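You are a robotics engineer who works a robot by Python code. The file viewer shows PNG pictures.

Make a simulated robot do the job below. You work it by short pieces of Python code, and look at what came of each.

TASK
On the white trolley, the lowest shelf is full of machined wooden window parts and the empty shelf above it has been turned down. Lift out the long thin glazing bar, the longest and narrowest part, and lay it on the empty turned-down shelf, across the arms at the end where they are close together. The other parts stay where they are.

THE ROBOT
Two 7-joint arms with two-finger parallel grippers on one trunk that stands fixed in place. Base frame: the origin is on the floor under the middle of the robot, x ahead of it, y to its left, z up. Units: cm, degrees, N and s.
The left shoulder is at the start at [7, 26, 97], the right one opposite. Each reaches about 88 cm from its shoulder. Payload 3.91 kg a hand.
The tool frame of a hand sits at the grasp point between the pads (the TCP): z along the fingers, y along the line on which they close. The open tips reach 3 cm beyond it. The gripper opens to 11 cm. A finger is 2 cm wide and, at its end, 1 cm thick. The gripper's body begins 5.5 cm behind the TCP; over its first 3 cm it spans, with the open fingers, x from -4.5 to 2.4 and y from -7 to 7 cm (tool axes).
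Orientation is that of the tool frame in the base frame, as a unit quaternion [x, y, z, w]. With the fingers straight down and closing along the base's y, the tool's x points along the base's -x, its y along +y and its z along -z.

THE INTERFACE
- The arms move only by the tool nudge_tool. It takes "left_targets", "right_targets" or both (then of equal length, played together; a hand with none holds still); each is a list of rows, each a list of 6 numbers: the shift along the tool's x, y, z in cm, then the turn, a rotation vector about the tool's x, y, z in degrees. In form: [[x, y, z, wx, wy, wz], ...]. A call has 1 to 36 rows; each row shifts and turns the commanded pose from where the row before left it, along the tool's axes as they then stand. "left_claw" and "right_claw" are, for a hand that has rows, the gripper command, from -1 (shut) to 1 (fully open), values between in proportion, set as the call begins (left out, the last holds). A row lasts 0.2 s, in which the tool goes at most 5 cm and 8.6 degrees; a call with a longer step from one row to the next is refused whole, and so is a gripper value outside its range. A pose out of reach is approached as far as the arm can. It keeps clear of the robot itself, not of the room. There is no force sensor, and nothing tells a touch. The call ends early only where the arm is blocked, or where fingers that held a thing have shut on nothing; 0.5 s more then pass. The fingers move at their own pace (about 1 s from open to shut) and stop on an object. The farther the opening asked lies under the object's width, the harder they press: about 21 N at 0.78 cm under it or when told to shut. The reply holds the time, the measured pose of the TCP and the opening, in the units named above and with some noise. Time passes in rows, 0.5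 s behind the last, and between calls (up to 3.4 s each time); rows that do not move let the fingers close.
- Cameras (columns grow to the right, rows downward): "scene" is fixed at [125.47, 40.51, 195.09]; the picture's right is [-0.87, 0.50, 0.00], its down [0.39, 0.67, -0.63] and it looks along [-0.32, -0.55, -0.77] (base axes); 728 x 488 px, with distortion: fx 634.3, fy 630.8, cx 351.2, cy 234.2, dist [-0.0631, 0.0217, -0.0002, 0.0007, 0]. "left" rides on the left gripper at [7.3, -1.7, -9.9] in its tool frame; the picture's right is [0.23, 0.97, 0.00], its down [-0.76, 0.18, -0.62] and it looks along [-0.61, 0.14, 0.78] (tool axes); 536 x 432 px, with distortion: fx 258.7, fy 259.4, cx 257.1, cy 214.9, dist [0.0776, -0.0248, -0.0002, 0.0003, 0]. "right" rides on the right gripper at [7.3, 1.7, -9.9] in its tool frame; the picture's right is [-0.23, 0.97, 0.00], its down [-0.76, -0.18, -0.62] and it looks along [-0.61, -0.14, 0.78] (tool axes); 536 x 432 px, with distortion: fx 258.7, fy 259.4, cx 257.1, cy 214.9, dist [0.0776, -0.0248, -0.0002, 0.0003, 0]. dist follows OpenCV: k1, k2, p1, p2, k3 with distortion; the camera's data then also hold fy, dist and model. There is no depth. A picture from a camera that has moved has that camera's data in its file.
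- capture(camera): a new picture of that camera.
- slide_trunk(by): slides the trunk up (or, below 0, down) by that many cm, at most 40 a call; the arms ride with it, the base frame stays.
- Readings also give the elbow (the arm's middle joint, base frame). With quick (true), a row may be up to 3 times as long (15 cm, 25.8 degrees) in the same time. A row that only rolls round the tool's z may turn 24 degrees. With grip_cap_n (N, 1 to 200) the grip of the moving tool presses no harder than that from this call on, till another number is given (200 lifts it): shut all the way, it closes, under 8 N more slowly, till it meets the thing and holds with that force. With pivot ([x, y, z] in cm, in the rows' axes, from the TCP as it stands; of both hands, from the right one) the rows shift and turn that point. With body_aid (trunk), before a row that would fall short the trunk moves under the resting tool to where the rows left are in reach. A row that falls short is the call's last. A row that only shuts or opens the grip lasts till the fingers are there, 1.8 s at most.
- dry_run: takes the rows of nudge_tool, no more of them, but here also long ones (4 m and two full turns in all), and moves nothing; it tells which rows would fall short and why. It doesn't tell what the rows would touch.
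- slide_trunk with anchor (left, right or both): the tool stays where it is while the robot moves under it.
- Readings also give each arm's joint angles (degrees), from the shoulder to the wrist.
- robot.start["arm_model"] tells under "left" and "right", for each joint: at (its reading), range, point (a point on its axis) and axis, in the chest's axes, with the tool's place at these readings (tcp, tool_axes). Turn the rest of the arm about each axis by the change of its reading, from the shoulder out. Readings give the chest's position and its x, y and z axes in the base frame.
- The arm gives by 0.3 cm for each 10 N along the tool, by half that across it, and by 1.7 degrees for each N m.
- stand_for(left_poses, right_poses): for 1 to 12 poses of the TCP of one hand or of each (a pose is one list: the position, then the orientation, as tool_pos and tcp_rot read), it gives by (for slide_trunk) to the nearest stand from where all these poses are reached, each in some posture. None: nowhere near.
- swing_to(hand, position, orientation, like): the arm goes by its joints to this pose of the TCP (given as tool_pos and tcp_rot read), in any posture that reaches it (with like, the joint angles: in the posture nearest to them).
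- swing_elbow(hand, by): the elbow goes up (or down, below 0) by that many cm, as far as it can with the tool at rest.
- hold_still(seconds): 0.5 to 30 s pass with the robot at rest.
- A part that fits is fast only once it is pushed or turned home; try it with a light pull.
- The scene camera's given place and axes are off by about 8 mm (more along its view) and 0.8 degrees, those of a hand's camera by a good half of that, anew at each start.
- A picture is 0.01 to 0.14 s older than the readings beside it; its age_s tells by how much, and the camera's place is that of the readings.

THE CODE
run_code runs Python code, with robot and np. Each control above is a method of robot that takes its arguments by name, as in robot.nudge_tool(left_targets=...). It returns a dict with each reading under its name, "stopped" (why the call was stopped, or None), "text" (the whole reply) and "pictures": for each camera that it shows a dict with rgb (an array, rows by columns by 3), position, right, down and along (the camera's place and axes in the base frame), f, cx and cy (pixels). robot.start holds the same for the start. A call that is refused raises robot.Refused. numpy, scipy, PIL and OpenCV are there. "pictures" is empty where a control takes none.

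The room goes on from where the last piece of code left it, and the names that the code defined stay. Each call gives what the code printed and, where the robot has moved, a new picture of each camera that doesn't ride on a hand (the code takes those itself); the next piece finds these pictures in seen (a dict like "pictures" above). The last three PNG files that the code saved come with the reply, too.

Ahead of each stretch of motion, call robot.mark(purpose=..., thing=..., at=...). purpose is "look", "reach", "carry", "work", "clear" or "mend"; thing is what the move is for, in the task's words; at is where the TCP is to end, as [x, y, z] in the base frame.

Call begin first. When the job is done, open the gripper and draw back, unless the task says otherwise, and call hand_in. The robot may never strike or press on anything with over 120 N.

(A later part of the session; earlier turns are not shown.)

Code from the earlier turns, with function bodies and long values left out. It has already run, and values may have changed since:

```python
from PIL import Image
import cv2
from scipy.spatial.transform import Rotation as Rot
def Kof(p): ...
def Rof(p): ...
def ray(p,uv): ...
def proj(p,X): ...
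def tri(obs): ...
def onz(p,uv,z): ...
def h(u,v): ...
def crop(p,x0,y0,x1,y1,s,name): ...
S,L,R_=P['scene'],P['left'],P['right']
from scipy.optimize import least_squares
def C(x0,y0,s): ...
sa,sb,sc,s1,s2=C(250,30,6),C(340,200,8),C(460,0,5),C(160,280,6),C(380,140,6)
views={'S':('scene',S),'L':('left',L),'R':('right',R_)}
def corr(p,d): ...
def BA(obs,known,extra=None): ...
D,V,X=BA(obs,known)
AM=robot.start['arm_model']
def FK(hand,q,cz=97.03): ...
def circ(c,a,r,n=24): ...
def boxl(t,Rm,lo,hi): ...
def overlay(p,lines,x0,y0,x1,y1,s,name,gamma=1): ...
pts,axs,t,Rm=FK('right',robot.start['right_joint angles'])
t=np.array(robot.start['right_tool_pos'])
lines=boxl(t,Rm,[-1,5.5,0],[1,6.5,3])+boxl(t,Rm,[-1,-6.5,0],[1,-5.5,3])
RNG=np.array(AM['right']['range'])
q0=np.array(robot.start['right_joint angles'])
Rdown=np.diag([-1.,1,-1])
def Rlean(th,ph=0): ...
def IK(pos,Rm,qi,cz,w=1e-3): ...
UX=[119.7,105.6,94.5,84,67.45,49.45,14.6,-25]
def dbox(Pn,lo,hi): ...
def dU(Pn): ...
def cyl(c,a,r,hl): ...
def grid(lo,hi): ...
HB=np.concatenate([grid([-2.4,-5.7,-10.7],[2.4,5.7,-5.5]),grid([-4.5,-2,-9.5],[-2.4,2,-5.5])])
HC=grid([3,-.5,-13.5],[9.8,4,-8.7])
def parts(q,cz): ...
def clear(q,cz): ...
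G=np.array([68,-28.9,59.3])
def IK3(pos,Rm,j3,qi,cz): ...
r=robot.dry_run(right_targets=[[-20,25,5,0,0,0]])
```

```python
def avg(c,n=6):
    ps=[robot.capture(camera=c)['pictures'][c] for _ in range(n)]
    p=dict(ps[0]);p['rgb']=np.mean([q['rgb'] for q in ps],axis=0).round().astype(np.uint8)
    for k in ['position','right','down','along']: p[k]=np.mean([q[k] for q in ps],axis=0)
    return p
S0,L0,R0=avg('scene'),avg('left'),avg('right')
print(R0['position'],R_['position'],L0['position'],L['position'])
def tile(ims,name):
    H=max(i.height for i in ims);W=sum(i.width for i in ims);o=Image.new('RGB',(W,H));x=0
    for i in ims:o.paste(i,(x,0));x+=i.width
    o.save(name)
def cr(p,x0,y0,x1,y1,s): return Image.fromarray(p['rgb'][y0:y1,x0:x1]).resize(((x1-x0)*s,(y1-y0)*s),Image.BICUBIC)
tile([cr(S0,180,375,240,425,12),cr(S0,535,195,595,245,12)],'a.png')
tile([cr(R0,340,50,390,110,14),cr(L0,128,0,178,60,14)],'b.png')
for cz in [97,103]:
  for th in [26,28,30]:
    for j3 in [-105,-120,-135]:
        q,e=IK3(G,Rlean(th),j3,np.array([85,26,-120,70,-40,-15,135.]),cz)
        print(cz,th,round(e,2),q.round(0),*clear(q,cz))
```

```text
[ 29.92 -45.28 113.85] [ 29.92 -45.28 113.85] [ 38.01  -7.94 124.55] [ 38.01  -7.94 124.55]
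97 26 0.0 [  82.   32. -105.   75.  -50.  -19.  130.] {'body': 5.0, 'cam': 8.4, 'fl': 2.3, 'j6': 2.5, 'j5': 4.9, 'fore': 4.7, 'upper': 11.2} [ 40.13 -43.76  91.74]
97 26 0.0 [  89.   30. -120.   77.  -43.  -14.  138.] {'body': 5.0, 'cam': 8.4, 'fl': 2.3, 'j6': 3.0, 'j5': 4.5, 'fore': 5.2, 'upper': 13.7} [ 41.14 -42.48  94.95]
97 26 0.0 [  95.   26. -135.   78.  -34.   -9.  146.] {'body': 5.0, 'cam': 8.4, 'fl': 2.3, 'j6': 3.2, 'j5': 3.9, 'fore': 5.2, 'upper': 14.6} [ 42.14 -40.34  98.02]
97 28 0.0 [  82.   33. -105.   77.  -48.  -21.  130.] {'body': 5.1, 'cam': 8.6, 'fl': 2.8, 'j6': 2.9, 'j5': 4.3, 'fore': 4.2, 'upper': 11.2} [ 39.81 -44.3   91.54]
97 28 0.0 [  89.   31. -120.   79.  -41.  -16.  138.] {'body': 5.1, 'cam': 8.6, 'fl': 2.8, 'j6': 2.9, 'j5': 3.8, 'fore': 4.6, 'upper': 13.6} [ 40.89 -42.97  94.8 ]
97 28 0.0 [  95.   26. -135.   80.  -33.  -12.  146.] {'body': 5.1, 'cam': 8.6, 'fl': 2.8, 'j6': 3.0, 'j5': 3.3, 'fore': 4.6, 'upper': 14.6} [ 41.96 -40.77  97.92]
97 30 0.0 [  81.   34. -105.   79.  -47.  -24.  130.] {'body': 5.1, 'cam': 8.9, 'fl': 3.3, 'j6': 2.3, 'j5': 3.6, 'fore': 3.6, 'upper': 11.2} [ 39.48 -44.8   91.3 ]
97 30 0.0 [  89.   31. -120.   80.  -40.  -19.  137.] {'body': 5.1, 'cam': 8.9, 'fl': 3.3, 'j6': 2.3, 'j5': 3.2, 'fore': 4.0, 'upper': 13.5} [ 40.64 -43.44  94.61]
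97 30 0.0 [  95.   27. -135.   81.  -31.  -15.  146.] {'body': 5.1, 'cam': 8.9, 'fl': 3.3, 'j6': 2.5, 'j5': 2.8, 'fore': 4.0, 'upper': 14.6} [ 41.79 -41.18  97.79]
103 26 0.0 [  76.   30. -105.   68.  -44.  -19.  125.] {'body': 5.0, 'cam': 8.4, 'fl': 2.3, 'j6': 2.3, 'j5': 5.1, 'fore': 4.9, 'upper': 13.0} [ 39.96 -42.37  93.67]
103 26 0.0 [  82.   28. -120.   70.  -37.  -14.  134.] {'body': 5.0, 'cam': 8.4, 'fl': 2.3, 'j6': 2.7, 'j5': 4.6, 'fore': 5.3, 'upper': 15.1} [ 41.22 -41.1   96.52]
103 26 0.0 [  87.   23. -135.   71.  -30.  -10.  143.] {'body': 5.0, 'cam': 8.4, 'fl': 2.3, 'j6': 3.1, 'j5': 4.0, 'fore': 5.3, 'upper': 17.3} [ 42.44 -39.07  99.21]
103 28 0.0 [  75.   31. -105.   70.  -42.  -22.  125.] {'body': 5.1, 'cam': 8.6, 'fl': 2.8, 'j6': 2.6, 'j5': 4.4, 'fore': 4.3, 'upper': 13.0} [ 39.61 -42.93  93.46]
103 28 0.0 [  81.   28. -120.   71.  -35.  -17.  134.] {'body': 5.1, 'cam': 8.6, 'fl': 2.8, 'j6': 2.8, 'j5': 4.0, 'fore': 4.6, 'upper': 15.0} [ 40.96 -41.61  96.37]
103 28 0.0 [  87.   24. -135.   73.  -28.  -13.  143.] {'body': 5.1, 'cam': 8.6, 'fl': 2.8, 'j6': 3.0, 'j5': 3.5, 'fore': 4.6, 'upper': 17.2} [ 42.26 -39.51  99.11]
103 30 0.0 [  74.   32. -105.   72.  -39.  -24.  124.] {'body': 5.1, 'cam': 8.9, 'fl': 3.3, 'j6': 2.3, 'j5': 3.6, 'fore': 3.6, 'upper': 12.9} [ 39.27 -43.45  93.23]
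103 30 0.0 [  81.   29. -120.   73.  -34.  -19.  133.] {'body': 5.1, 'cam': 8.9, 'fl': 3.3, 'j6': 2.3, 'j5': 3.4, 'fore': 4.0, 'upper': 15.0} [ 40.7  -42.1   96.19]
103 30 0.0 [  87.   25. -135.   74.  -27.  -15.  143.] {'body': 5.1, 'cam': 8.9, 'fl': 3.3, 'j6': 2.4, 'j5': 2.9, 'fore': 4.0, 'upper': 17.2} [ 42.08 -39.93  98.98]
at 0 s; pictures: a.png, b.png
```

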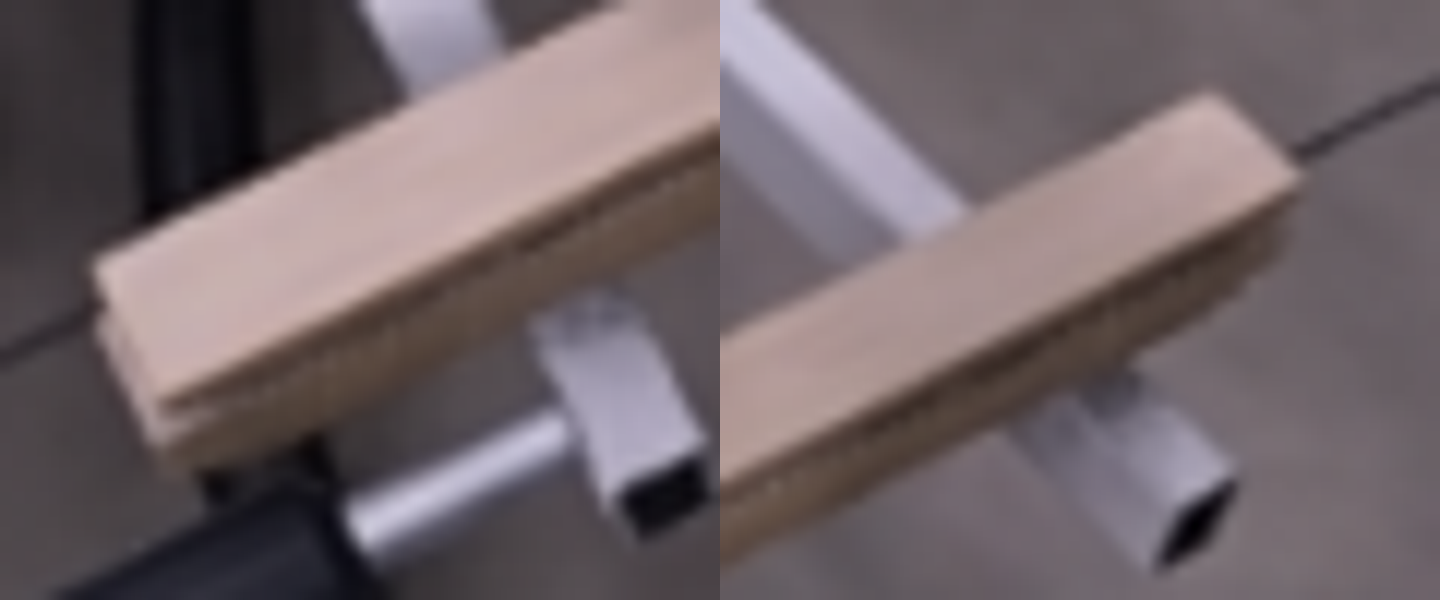

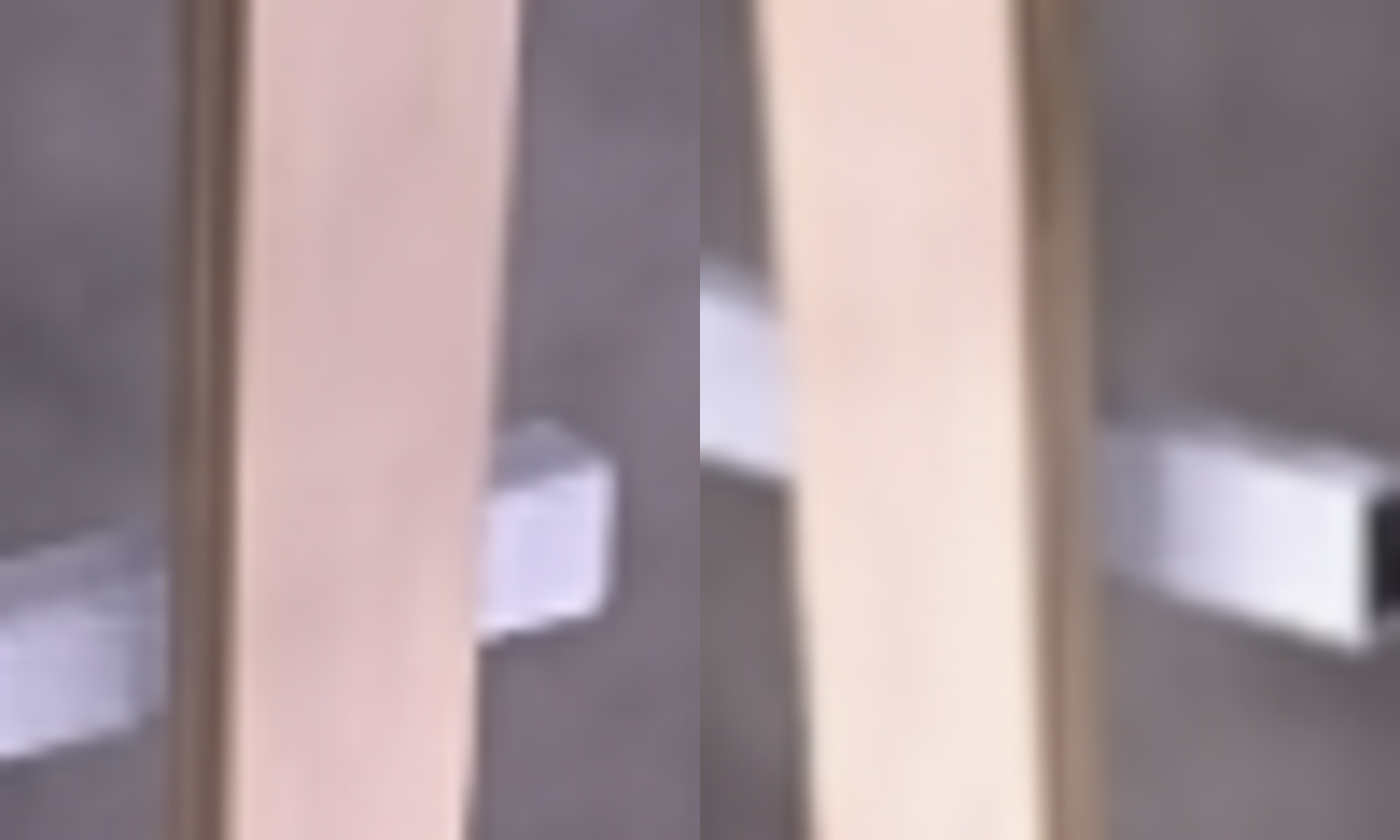

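```python
TH=28;RG=Rlean(TH)
qg=np.array([89,31,-120,79,-41,-16,138.])
ptsL,axsL,tL,RL=FK('left',robot.start['left_joint angles'])
LP=np.concatenate([grid([-4.5,-7,-11],[9.8,7,3])@RL.T+tL,cyl(ptsL[5],axsL[5],3.7,4.7),cyl(ptsL[4],axsL[4],3.7,4.7)])
from scipy.spatial import cKDTree
LT=cKDTree(LP)
def dleft(q,cz=97.03):
    pr,_=parts(q,cz);return round(min(LT.query(v-[0,0,cz-97.03])[0].min()-r for v,r in pr.values()),1)
for p in [[59,-27,88],[59,-28,84],[60,-27.5,78],[62,-28,73],[65,-28.9,67],[68.5,-28.9,60.3],[68.5,-28.9,62.3],[68.5,-26,63],[68.5,-23.2,66],[68.5,-23.2,70],[68.5,-23.2,75],[68.5,-24,86.5],[68.5,-42,86.5],[68.5,-42,83.3]]:
    q,e=IK3(np.array(p),RG,-120,qg,97.03);print(p,round(e,2),q.round(0),*clear(q,97.03),dleft(q))
qs,_=IK3(np.array([59,-28,87]),RG,-120,qg,97.03)
print('swing')
for s in np.linspace(0,1,11):
    q=q0+(qs-q0)*s;pts,_,t,Rm=FK('right',q);print(t.round(0),Rm[:,2],pts[3].round(0),min(clear(q,97.03)[0].values()),dleft(q))
```

```text
[59, -27, 88] 0.0 [ 128.   36. -120.  109.  -65.    0.  162.] {'body': 15.0, 'cam': 14.5, 'fl': 18.7, 'j6': 23.3, 'j5': 29.8, 'fore': 30.5, 'upper': 16.0} [ 33.29 -45.91 115.85] 9.0
[59, -28, 84] 0.0 [ 123.   38. -120.  111.  -63.   -5.  161.] {'body': 11.2, 'cam': 10.4, 'fl': 14.6, 'j6': 19.3, 'j5': 26.3, 'fore': 26.7, 'upper': 16.0} [ 34.17 -47.1  113.09] 11.0
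[60, -27.5, 78] 0.0 [ 115.   37. -120.  109.  -60.  -12.  159.] {'body': 6.6, 'cam': 5.1, 'fl': 9.0, 'j6': 13.2, 'j5': 20.9, 'fore': 21.0, 'upper': 15.9} [ 36.46 -46.7  109.07] 13.5
[62, -28, 73] 0.0 [ 108.   37. -120.  103.  -56.  -16.  154.] {'body': 4.2, 'cam': 2.6, 'fl': 5.3, 'j6': 8.0, 'j5': 16.1, 'fore': 16.0, 'upper': 15.7} [ 37.92 -46.44 105.25] 16.9
[65, -28.9, 67] 0.0 [  99.   35. -120.   93.  -49.  -17.  145.] {'body': 0.6, 'cam': 1.8, 'fl': 3.6, 'j6': 3.1, 'j5': 10.2, 'fore': 10.3, 'upper': 15.1} [ 39.33 -45.57 100.64] 22.0
[68.5, -28.9, 60.3] 0.0 [  90.   30. -120.   78.  -42.  -15.  138.] {'body': 4.1, 'cam': 8.0, 'fl': 1.9, 'j6': 3.2, 'j5': 4.8, 'fore': 5.6, 'upper': 13.9} [ 41.   -42.81  95.45] 23.2
[68.5, -28.9, 62.3] 0.0 [  92.   31. -120.   80.  -44.  -15.  139.] {'body': 2.1, 'cam': 6.3, 'fl': 1.0, 'j6': 3.5, 'j5': 6.4, 'fore': 7.2, 'upper': 14.3} [ 40.89 -43.11  96.89] 22.9
[68.5, -26, 63] 0.0 [  93.   28. -120.   80.  -46.  -15.  143.] {'body': 1.5, 'cam': 7.1, 'fl': 2.7, 'j6': 5.0, 'j5': 8.2, 'fore': 8.3, 'upper': 14.5} [ 41.79 -41.2   97.47] 21.8
[68.5, -23.2, 66] 0.0 [  97.   25. -120.   82.  -49.  -14.  148.] {'body': 2.2, 'cam': 8.1, 'fl': 4.8, 'j6': 7.1, 'j5': 11.8, 'fore': 11.6, 'upper': 15.0} [ 42.42 -39.4   99.74] 20.2
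[68.5, -23.2, 70] 0.0 [ 102.   25. -120.   85.  -52.  -11.  150.] {'body': 2.2, 'cam': 8.0, 'fl': 5.5, 'j6': 9.2, 'j5': 15.0, 'fore': 15.1, 'upper': 15.5} [ 41.99 -39.62 102.64] 17.2
[68.5, -23.2, 75] 0.0 [ 107.   25. -120.   86.  -55.   -7.  151.] {'body': 3.4, 'cam': 9.0, 'fl': 8.7, 'j6': 12.9, 'j5': 19.1, 'fore': 19.5, 'upper': 15.8} [ 41.22 -39.68 106.15] 13.1
[68.5, -24, 86.5] 0.0 [ 120.   25. -120.   85.  -61.    4.  151.] {'body': 13.4, 'cam': 15.0, 'fl': 18.7, 'j6': 22.9, 'j5': 28.5, 'fore': 29.5, 'upper': 16.0} [ 38.54 -39.48 113.32] 6.3
[68.5, -42, 86.5] 0.0 [ 119.   43. -120.   77.  -62.    7.  126.] {'body': 13.3, 'cam': 13.4, 'fl': 17.9, 'j6': 21.9, 'j5': 27.6, 'fore': 28.5, 'upper': 16.0} [ 33.63 -49.66 110.17] 22.8
[68.5, -42, 83.3] 0.0 [ 116.   44. -120.   79.  -59.    4.  127.] {'body': 10.2, 'cam': 10.6, 'fl': 14.9, 'j6': 18.9, 'j5': 24.6, 'fore': 25.7, 'upper': 15.9} [ 33.95 -50.17 108.48] 23.4
swing
[ 37. -47. 104.] [ 0. -0. -1.] [ 11. -47. 129.] 16.0 22.9
[ 34. -54. 101.] [ 0.13  0.11 -0.99] [  5. -53. 124.] 16.0 29.0
[ 32. -58.  95.] [ 0.23  0.22 -0.95] [  1. -58. 117.] 16.0 29.0
[ 33. -58.  89.] [ 0.29  0.33 -0.9 ] [  1. -61. 110.] 16.0 29.0
[ 36. -55.  83.] [ 0.31  0.44 -0.85] [  4. -63. 103.] 14.2 29.0
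[ 41. -50.  79.] [ 0.29  0.51 -0.81] [  9. -64.  98.] 7.5 29.0
[ 46. -44.  77.] [ 0.25  0.53 -0.81] [ 16. -63.  96.] 3.4 29.0
[ 50. -37.  77.] [ 0.23  0.49 -0.84] [ 23. -60.  97.] 1.9 29.0
[ 54. -32.  79.] [ 0.25  0.38 -0.89] [ 29. -57. 101.] 4.1 23.6
[ 56. -29.  82.] [ 0.33  0.21 -0.92] [ 32. -52. 107.] 8.2 16.2
[ 59. -28.  87.] [ 0.47 -0.   -0.88] [ 33. -47. 115.] 13.3 10.1
at 0 s; pictures: none, as the robot has not moved
```

```python
TH=30;RG=Rlean(TH)
for z in [80,76,72,69,66,64,62,60.3]:
    out=[]
    for x in np.arange(57,70,1.5):
        q,e=IK3(np.array([x,-28.9,z]),RG,-120,qg,97.03);c=clear(q,97.03)[0];k=min(c,key=c.get);out.append(f'{x}:{c[k]}{k[:2]}')
    print(z,' '.join(out))
for e_ in [[58,-30,93],[56,-32,98]]:
  for j3 in [-120,-105]:
    qs,e=IK3(np.array(e_),RG,j3,qg,97.03);print(e_,qs.round(0),e)
    print('  ',[FK('right',q0+(qs-q0)*s)[2].round(0).tolist() for s in np.linspace(0,1,9)],dleft(qs))
```

```text
80 57.0:6.6bo 58.5:6.3ca 60.0:5.8ca 61.5:5.7ca 63.0:5.7ca 64.5:5.8ca 66.0:6.3ca 67.5:7.0ca 69.0:6.7bo
76 57.0:2.9bo 58.5:3.1ca 60.0:2.5ca 61.5:2.2ca 63.0:2.2ca 64.5:2.5ca 66.0:3.4ca 67.5:3.9bo 69.0:3.2bo
72 57.0:0.7bo 58.5:1.7ca 60.0:1.7ca 61.5:1.7ca 63.0:1.7ca 64.5:1.7ca 66.0:1.3bo 67.5:0.6bo 69.0:0.1bo
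69 57.0:-0.3bo 58.5:0.2fl 60.0:1.3fl 61.5:1.7ca 63.0:1.7ca 64.5:0.7bo 66.0:0.2bo 67.5:-0.1bo 69.0:-0.9bo
66 57.0:-0.8fl 58.5:-0.4fl 60.0:0.0fl 61.5:0.5j6 63.0:0.7j6 64.5:1.5j6 66.0:0.6bo 67.5:0.2bo 69.0:-0.0bo
64 57.0:-0.9fl 58.5:-0.7fl 60.0:-0.6j6 61.5:-0.4j6 63.0:-0.1j6 64.5:0.5j6 66.0:1.2j6 67.5:0.5bo 69.0:0.5bo
62 57.0:-0.9j6 58.5:-0.7fl 60.0:-1.0j6 61.5:-0.6j6 63.0:-0.5j6 64.5:0.4j6 66.0:0.8j6 67.5:2.0j6 69.0:1.1fl
60.3 57.0:-0.9j6 58.5:-0.8j6 60.0:-1.0j6 61.5:-0.2j6 63.0:-0.7j6 64.5:0.2j6 66.0:0.5j6 67.5:1.8j6 69.0:2.0fl
[58, -30, 93] [ 135.   40. -120.  110.  -67.    4.  158.] 4.6683493485667264e-14
   [[37.0, -47.0, 104.0], [33.0, -55.0, 101.0], [32.0, -58.0, 93.0], [35.0, -56.0, 86.0], [41.0, -50.0, 81.0], [47.0, -43.0, 80.0], [52.0, -35.0, 82.0], [55.0, -31.0, 87.0], [58.0, -30.0, 93.0]] 11.3
[58, -30, 93] [ 126.   43. -105.  109.  -78.    1.  156.] 5.5555853048673414e-12
   [[37.0, -47.0, 104.0], [33.0, -55.0, 101.0], [32.0, -59.0, 94.0], [34.0, -57.0, 87.0], [40.0, -53.0, 82.0], [46.0, -46.0, 81.0], [51.0, -38.0, 83.0], [55.0, -33.0, 87.0], [58.0, -30.0, 93.0]] 11.3
[56, -32, 98] [ 142.   42. -120.  109.  -71.   11.  155.] 3.755265875398136e-14
   [[37.0, -47.0, 104.0], [32.0, -55.0, 101.0], [31.0, -58.0, 94.0], [34.0, -56.0, 87.0], [40.0, -51.0, 84.0], [46.0, -43.0, 83.0], [51.0, -36.0, 86.0], [54.0, -32.0, 91.0], [56.0, -32.0, 98.0]] 12.9
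[56, -32, 98] [ 133.   45. -105.  108.  -82.    7.  153.] 4.5172839316006e-14
   [[37.0, -47.0, 104.0], [33.0, -55.0, 101.0], [31.0, -58.0, 95.0], [34.0, -57.0, 89.0], [39.0, -53.0, 85.0], [45.0, -46.0, 84.0], [50.0, -39.0, 86.0], [54.0, -34.0, 91.0], [56.0, -32.0, 98.0]] 13.0
at 0 s; pictures: none, as the robot has not moved
```

```python
TH=29;RG=Rlean(TH)
def tipPose(x,ytip,z,ph):
    Rm=Rlean(TH,ph);p=np.array([x,ytip,z],float);p[1]-=3*Rm[1,2];return p,Rm
for a in [(60,-27,92,10),(61,-27,80,10),(62.5,-27.5,72,10),(64.5,-28.9,67,10),(65.3,-28.9,65.5,10),(66.3,-28.9,63.7,9),(67.3,-28.9,62,5),(68,-28.9,61,2),(68.4,-28.9,60.3,0),(67.8,-28.9,61.5,0),(67.6,-27,62,0),(67.6,-25,62.5,0),(67.6,-23.2,64,0),(67.6,-23,70,0)]:
    p,Rm=tipPose(*a)
    o=[]
    for j3 in [-90,-120,-140]:
        q,e=IK3(p,Rm,j3,qg,97.03);c=clear(q,97.03)[0];k=min(c,key=c.get);o.append((round(e,1),c[k],k,q[4].round(0),q[6].round(0),dleft(q)))
    print(a,*[' '.join(map(str,i))+' |' for i in o])
# torso edge
for uv in [sc(1030,530),sc(850,960)]:
    o,d=ray(V['S'],uv);print([(o+d*(y-o[1])/d[1]).round(1) for y in (-14,-16,-18,-20)])
```

```text
(60, -27, 92, 10) 1.6 16.0 upper -84.0 157.0 4.7 | 0.0 16.0 upper -72.0 159.0 4.5 | 0.0 16.0 upper -54.0 164.0 4.7 |
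(61, -27, 80, 10) 1.0 7.2 cam -84.0 157.0 8.8 | 0.0 7.3 cam -69.0 162.0 8.4 | 0.0 7.3 cam -51.0 167.0 8.4 |
(62.5, -27.5, 72, 10) 0.1 4.0 cam -84.0 150.0 14.8 | 0.0 4.1 cam -64.0 157.0 15.0 | 0.0 4.1 cam -49.0 164.0 14.3 |
(64.5, -28.9, 67, 10) 0.0 2.1 body -76.0 140.0 20.1 | 0.0 2.1 body -59.0 149.0 20.1 | 0.0 2.1 body -45.0 158.0 18.1 |
(65.3, -28.9, 65.5, 10) 0.0 2.4 body -73.0 136.0 21.5 | 0.0 2.4 body -57.0 147.0 21.4 | 0.0 2.4 body -44.0 156.0 18.2 |
(66.3, -28.9, 63.7, 9) 0.0 2.4 body -68.0 132.0 23.5 | 0.0 2.4 body -54.0 144.0 21.9 | 0.0 2.4 body -41.0 154.0 18.5 |
(67.3, -28.9, 62, 5) 0.0 2.6 body -62.0 127.0 25.5 | 0.0 2.6 body -48.0 141.0 22.6 | 0.0 2.6 body -36.0 152.0 19.5 |
(68, -28.9, 61, 2) 0.0 2.4 fl -57.0 124.0 25.8 | 0.0 2.4 fl -44.0 139.0 23.1 | 0.0 2.4 fl -32.0 150.0 20.1 |
(68.4, -28.9, 60.3, 0) 0.0 2.2 fl -55.0 123.0 26.0 | 0.0 2.2 fl -41.0 138.0 23.4 | 0.0 2.2 fl -30.0 149.0 20.5 |
(67.8, -28.9, 61.5, 0) 0.0 2.2 fl -57.0 125.0 26.0 | 0.0 2.2 fl -43.0 139.0 23.4 | 0.0 2.2 fl -31.0 150.0 20.5 |
(67.6, -27, 62, 0) 0.0 3.0 body -58.0 128.0 25.6 | 0.0 3.0 body -44.0 142.0 22.7 | 0.0 3.0 body -32.0 153.0 19.6 |
(67.6, -25, 62.5, 0) 0.0 2.7 body -60.0 131.0 24.6 | 0.0 2.7 body -45.0 145.0 21.9 | 0.0 2.7 body -33.0 155.0 18.6 |
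(67.6, -23.2, 64, 0) 0.0 2.9 body -63.0 134.0 22.5 | 0.0 2.9 body -47.0 148.0 20.9 | 0.0 2.9 body -34.0 158.0 17.3 |
(67.6, -23, 70, 0) 0.0 2.4 body -70.0 140.0 17.0 | 0.0 2.4 body -52.0 151.0 17.1 | 0.0 2.4 body -37.0 161.0 15.6 |
[array([ 19.6, -14. , 111.2]), array([ 15.7, -16. , 108.1]), array([ 11.8, -18. , 105. ]), array([  8. , -20. , 101.9])]
[array([ 17. , -14. ,  83.5]), array([ 13. , -16. ,  79.4]), array([  9. , -18. ,  75.4]), array([  5. , -20. ,  71.3])]
at 0 s; pictures: none, as the robot has not moved
```

```python
p1=np.array([61,-30.5,91.]);R1=Rlean(TH,5)
q1,e=IK3(p1,R1,-124,qg,97.03);print(q1,e,dleft(q1))
robot.mark(purpose='reach',thing='long thin glazing bar',at=[68.4,-28.9,60.3])
try:
    r=robot.swing_to(hand='right',position=p1.tolist(),orientation=Rot.from_matrix(R1).as_quat().tolist(),like=q1.tolist())
    print(r['text']);last=r
    R1p=avg('right');cr(R1p,0,0,536,432,2).save('a.png')
except robot.Refused as ex: print('refused',ex)
```

```text
[ 132.25   34.83 -124.    103.36  -65.99    2.9   153.76] 8.843861382224702e-11 9.9
t: 4.9
left_tool_pos: [45.26, -6.25, 114.72]
left_tcp_rot: [0.0, 1.0, -0.001, -0.001]
left_gripper_width: 10.99
left_joint angles: [160.2, -17.1, -141.3, 62.3, -12.3, 91.9, -150.5]
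left_elbow: [21.42, 12.93, 129.7]
right_tool_pos: [60.92, -30.43, 90.91]
right_tcp_rot: [-0.01, 0.967, -0.044, 0.25]
right_gripper_width: 11.0
right_joint angles: [132.5, 34.5, -124.2, 103.2, -66.0, 3.1, 153.9]
right_elbow: [32.21, -45.38, 117.54]
trunk travel left (down, up): [-48.0, 46.0]
chest position: [-0.03, 0.01, 96.98]
chest axes: [[1.0, 0.0, 0.0], [0.0, 1.0, 0.0001], [0.0, -0.0001, 1.0]]
at 5 s; pictures: scene, a.png
```

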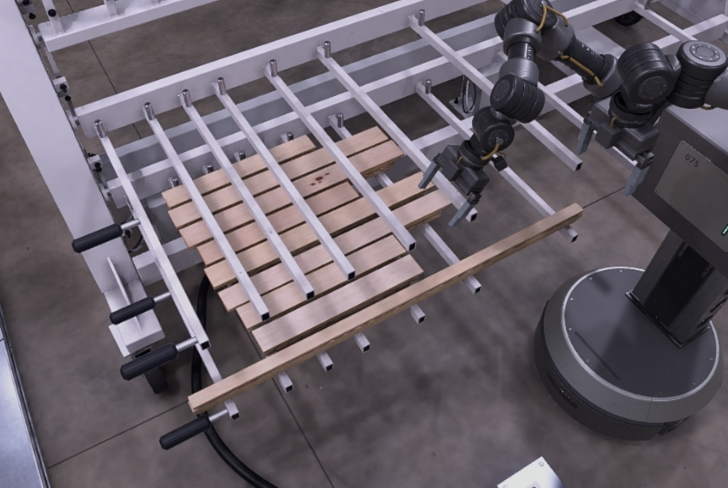

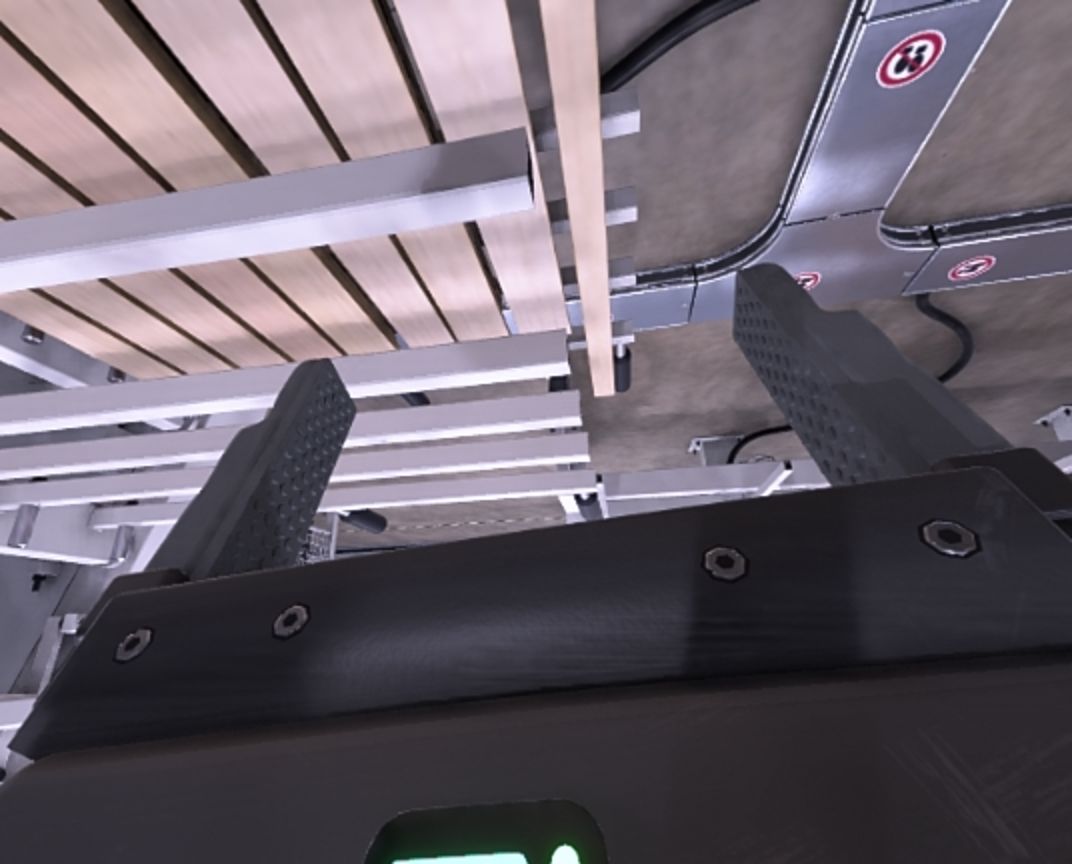

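```python
views['R1']=('right',R1p);V['R1']=corr(R1p,D['right'])
I3=np.eye(3);Z=np.zeros(3)
def world():
    l=[]
    for x in UX[:7]:
        l+=boxl(Z,I3,[x-1,-45,75],[x+1,-31.2,77]);l+=boxl(Z,I3,[x-1,-27,52.1],[x+1,-23.9,54.1])
    l+=boxl(Z,I3,[10.4,-30.6,59.8],[127.55,-27.3,59.8]);l+=boxl(Z,I3,[61.6,-39.1,59.8],[107.6,-32.5,59.8])
    return l
overlay(V['R1'],world(),200,0,380,270,5,'a.png');crop(R1p,200,0,380,270,5,'b.png')
S1=avg('scene');V['S1']=corr(S1,D['scene'])
def armlines(r):
    pts,axs,t,Rm=FK('right',r['right_joint angles'],r['chest position'][2]);l=[]
    dt=np.array(r['right_tool_pos'])-t;pts=pts+dt;t=t+dt
    for i in (4,5):
        for s_ in(-1,1):l.append(circ(pts[i]+s_*4.7*axs[i],axs[i],3.7))
    l.append(circ(t-12*Rm[:,2],Rm[:,2],3.6))
    return l+boxl(t,Rm,[-2.4,-5.7,-10.7],[2.4,5.7,-5.5])+boxl(t,Rm,[-4.5,-2,-9.5],[-2.4,2,-5.5])+boxl(t,Rm,[3,-.5,-13.5],[9.8,4,-8.7])
overlay(V['S1'],armlines(last),400,50,580,240,7,'c.png',.6)
```

```text
at 5 s; pictures: a.png, b.png, c.png
```

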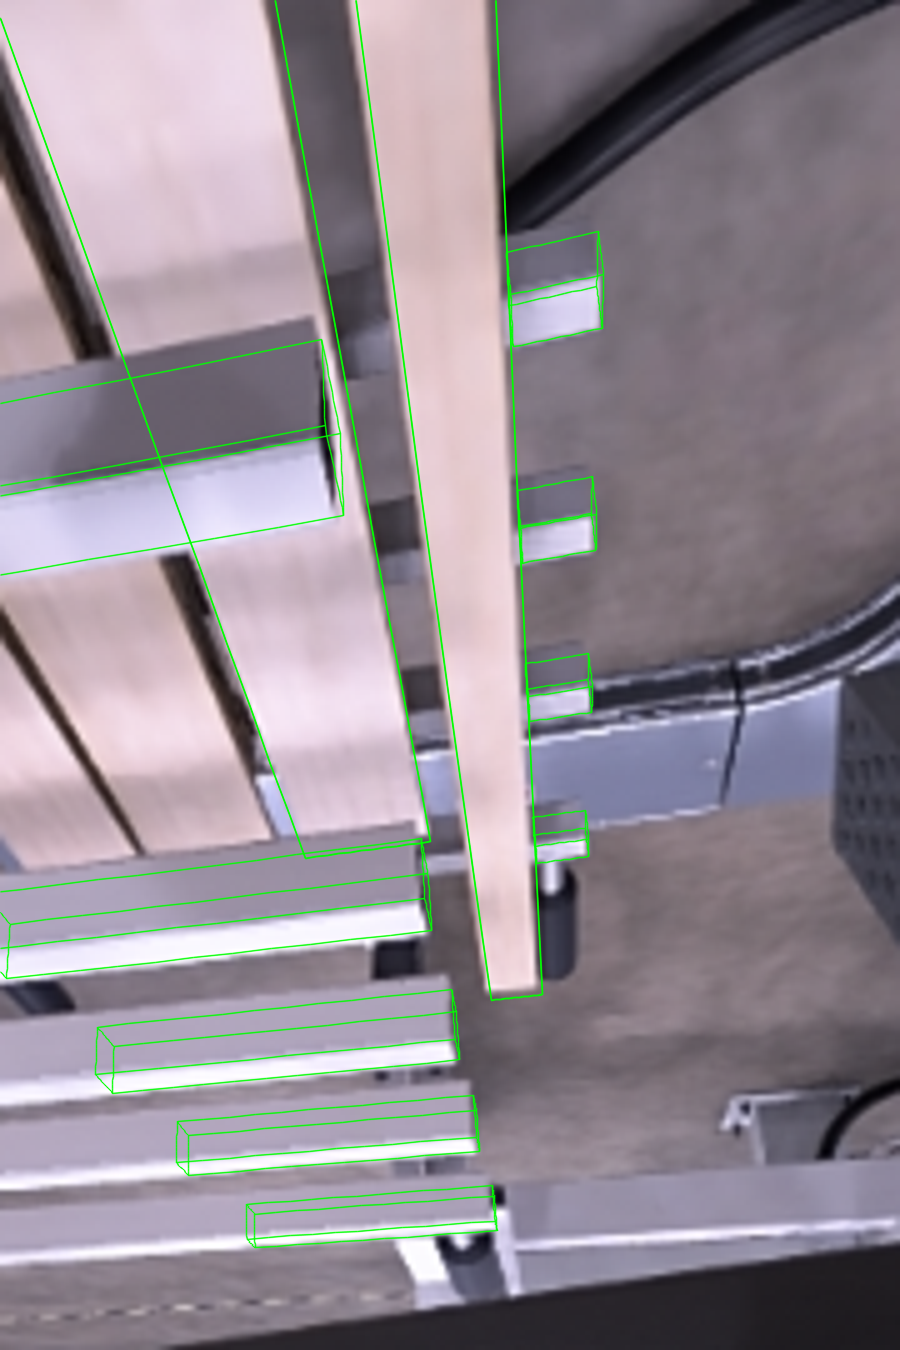

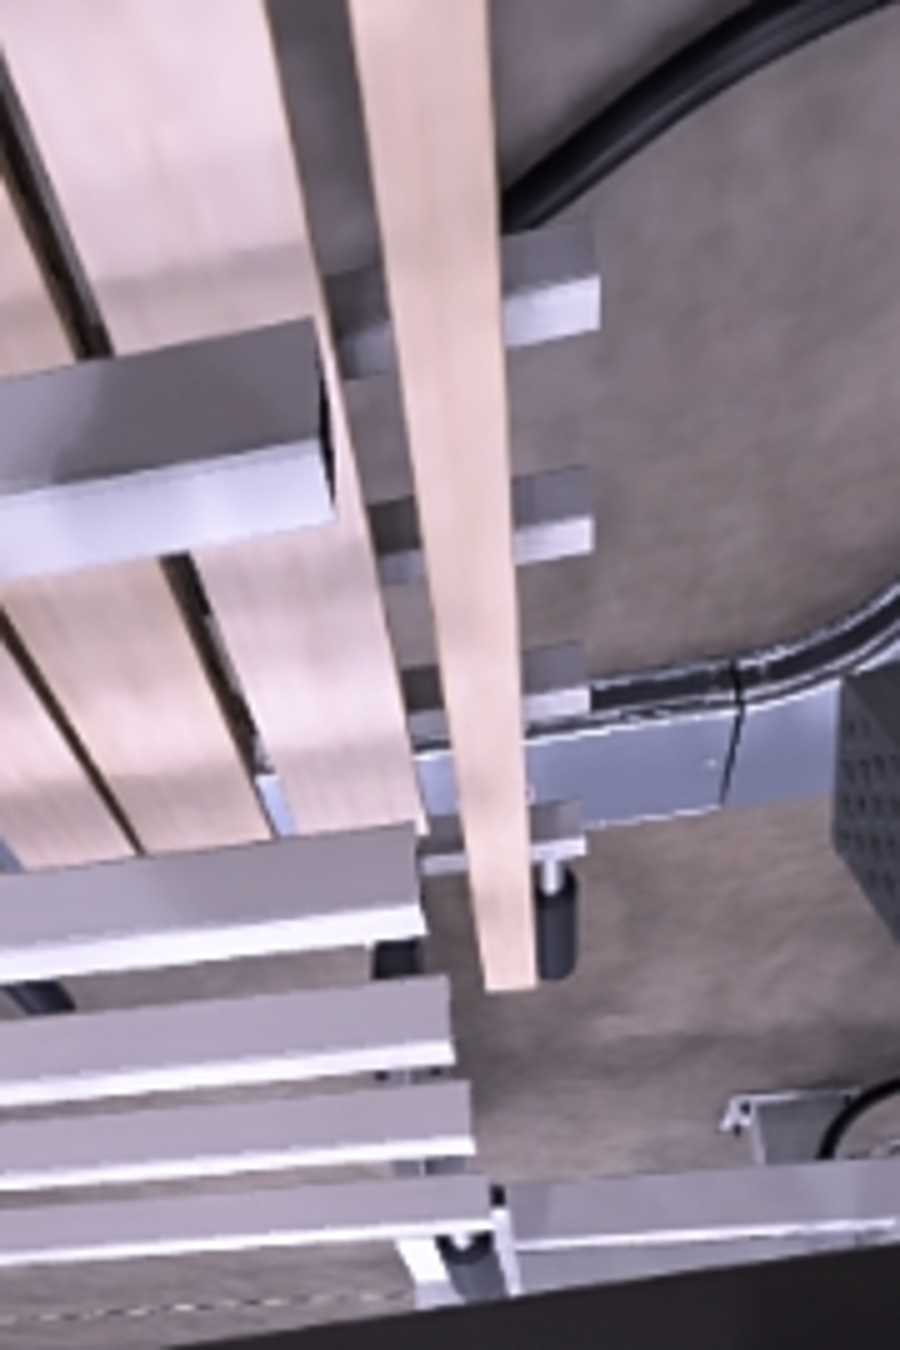

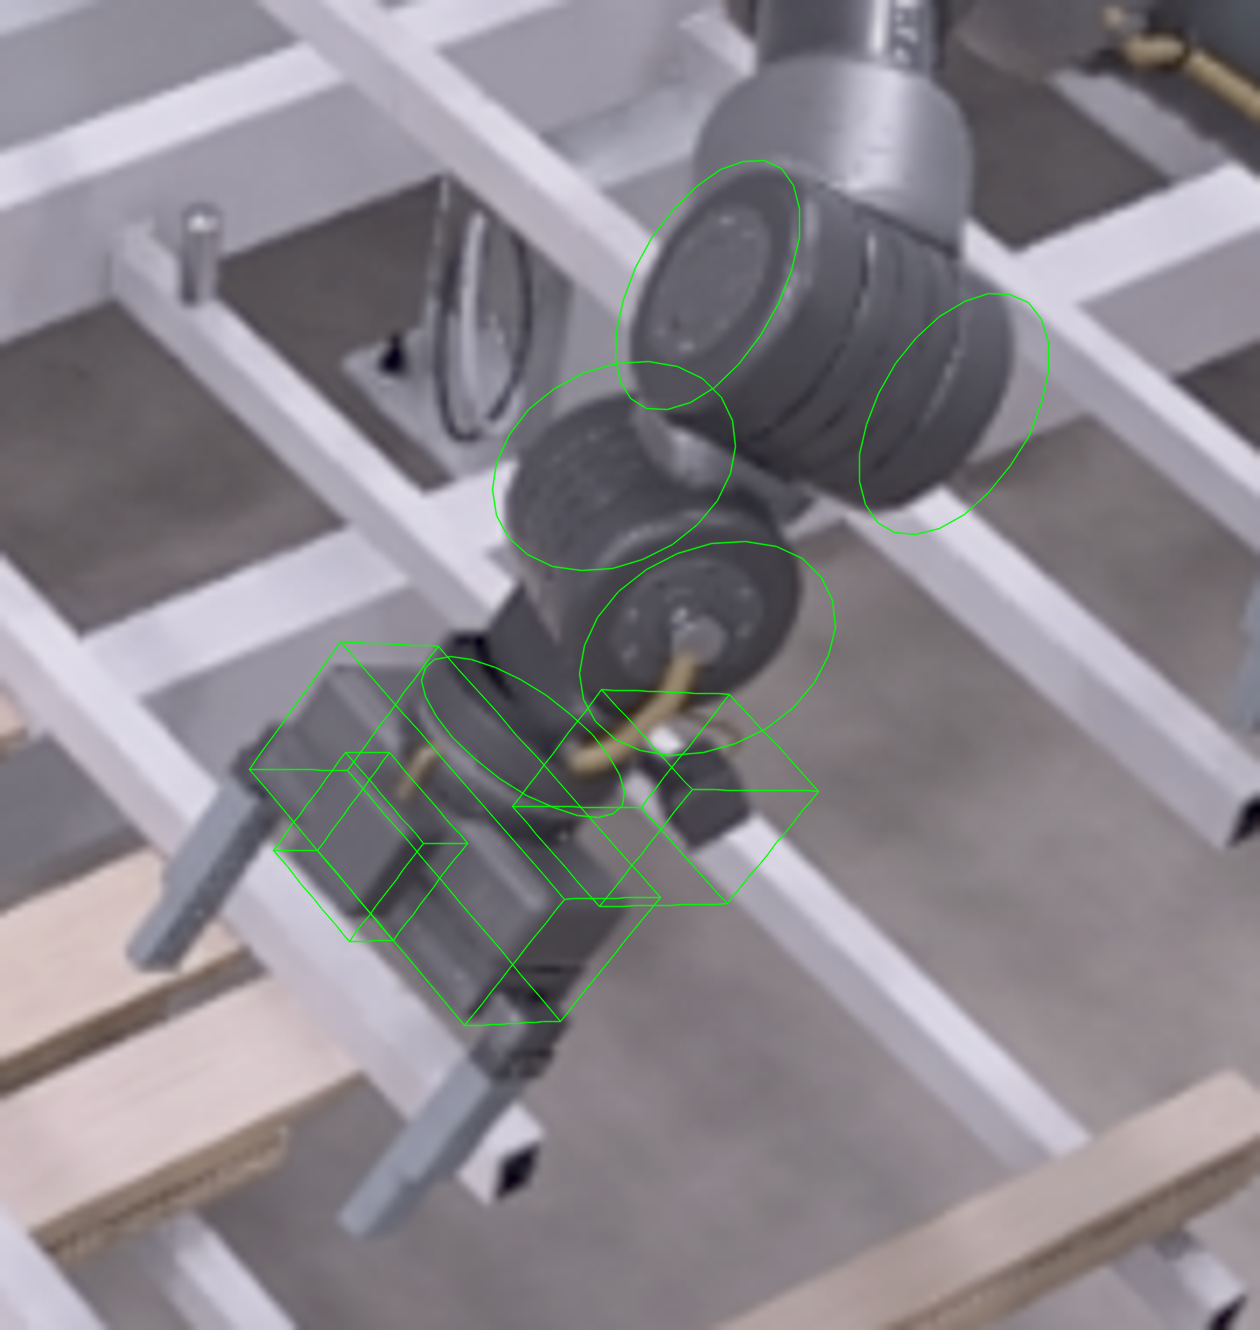

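```python
from scipy.interpolate import PchipInterpolator
def dU(Pn): return np.min([dbox(Pn,[x-1.05,-108,74.4],[x+1.05,-31.25,77.1]) for x in UX],axis=0)
def path(start,wps,n,wts=None,ease=.25):
    ps=np.array([start[0]]+[w[0] for w in wps]);Rs=[start[1]]+[w[1] for w in wps]
    rv=np.array([Rot.from_matrix(Rm@Rs[0].T).as_rotvec() for Rm in Rs])
    d=np.linalg.norm(np.diff(ps,axis=0),axis=1)*(1 if wts is None else np.array(wts));s=np.r_[0,np.cumsum(d)];s/=s[-1]
    f=PchipInterpolator(s,np.c_[ps,rv])
    u=(np.arange(n)+.5)/n;v=np.minimum(1,np.minimum(u,1-u)/ease+.1);ss=np.cumsum(v)/v.sum()
    return [(f(a)[:3],Rot.from_rotvec(f(a)[3:]).as_matrix()@Rs[0]) for a in np.minimum(ss,1)]
def rows_of(start,poses):
    rows=[];p,Rm=start
    for p2,R2 in poses:
        rows.append([float(a) for a in np.r_[Rm.T@(p2-p),np.degrees(Rot.from_matrix(Rm.T@R2).as_rotvec())]]);p,Rm=p2,R2
    return rows
def check(poses,j3,cz=97.0):
    q=qg;o=[]
    for p,Rm in poses:
        q,e=IK3(p,Rm,j3,q,cz);o.append(min(clear(q,cz)[0].values()))
    return o
def show(r):
    print(r['stopped'],{k:r[k] for k in ['t','right_tool_pos','right_tcp_rot','right_gripper_width','right_joint angles','right_elbow','chest position']})
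    print(clear(np.array(r['right_joint angles']),r['chest position'][2])[0])
claw=lambda w:w/11*2-1
cmd=(p1,R1)
wps=[tipPose(61.2,-28.3,81,9),tipPose(62.4,-28.3,72,10),tipPose(65.2,-29.05,65.5,10)]
poses=path(cmd,wps,14);rows=rows_of(cmd,poses)
print(check(poses,-124),check(poses,-90))
d=robot.dry_run(right_targets=rows);print(d['text'])
if 'short' not in d['text'] or 'no row' in d['text']:
    last=robot.nudge_tool(right_targets=rows,right_claw=claw(4.3));cmd=poses[-1];show(last)
    R2p=avg('right');views['R2']=('right',R2p);V['R2']=corr(R2p,D['right'])
    overlay(V['R2'],world(),120,0,420,280,4,'a.png');crop(R2p,120,0,420,280,4,'b.png')
```

```text
[16.1, 15.1, 13.3, 11.2, 9.1, 7.1, 5.1, 3.7, 3.4, 3.4, 3.0, 2.3, 2.3, 2.2] [16.1, 15.0, 13.2, 11.1, 9.0, 7.0, 5.0, 3.6, 3.4, 3.4, 3.0, 2.3, 2.3, 2.2]
every row is in reach
None {'t': 8.1, 'right_tool_pos': [65.12, -28.57, 65.46], 'right_tcp_rot': [-0.024, 0.964, -0.086, 0.25], 'right_gripper_width': 4.3, 'right_joint angles': [96.9, 29.2, -120.2, 90.8, -56.9, -24.4, 147.4], 'right_elbow': [41.24, -41.95, 99.72], 'chest position': [-0.01, 0.0, 97.07]}
{'body': 2.4, 'cam': 3.8, 'fl': 4.6, 'j6': 3.4, 'j5': 10.3, 'fore': 10.0, 'upper': 15.1}
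at 8 s; pictures: scene, a.png, b.png
```

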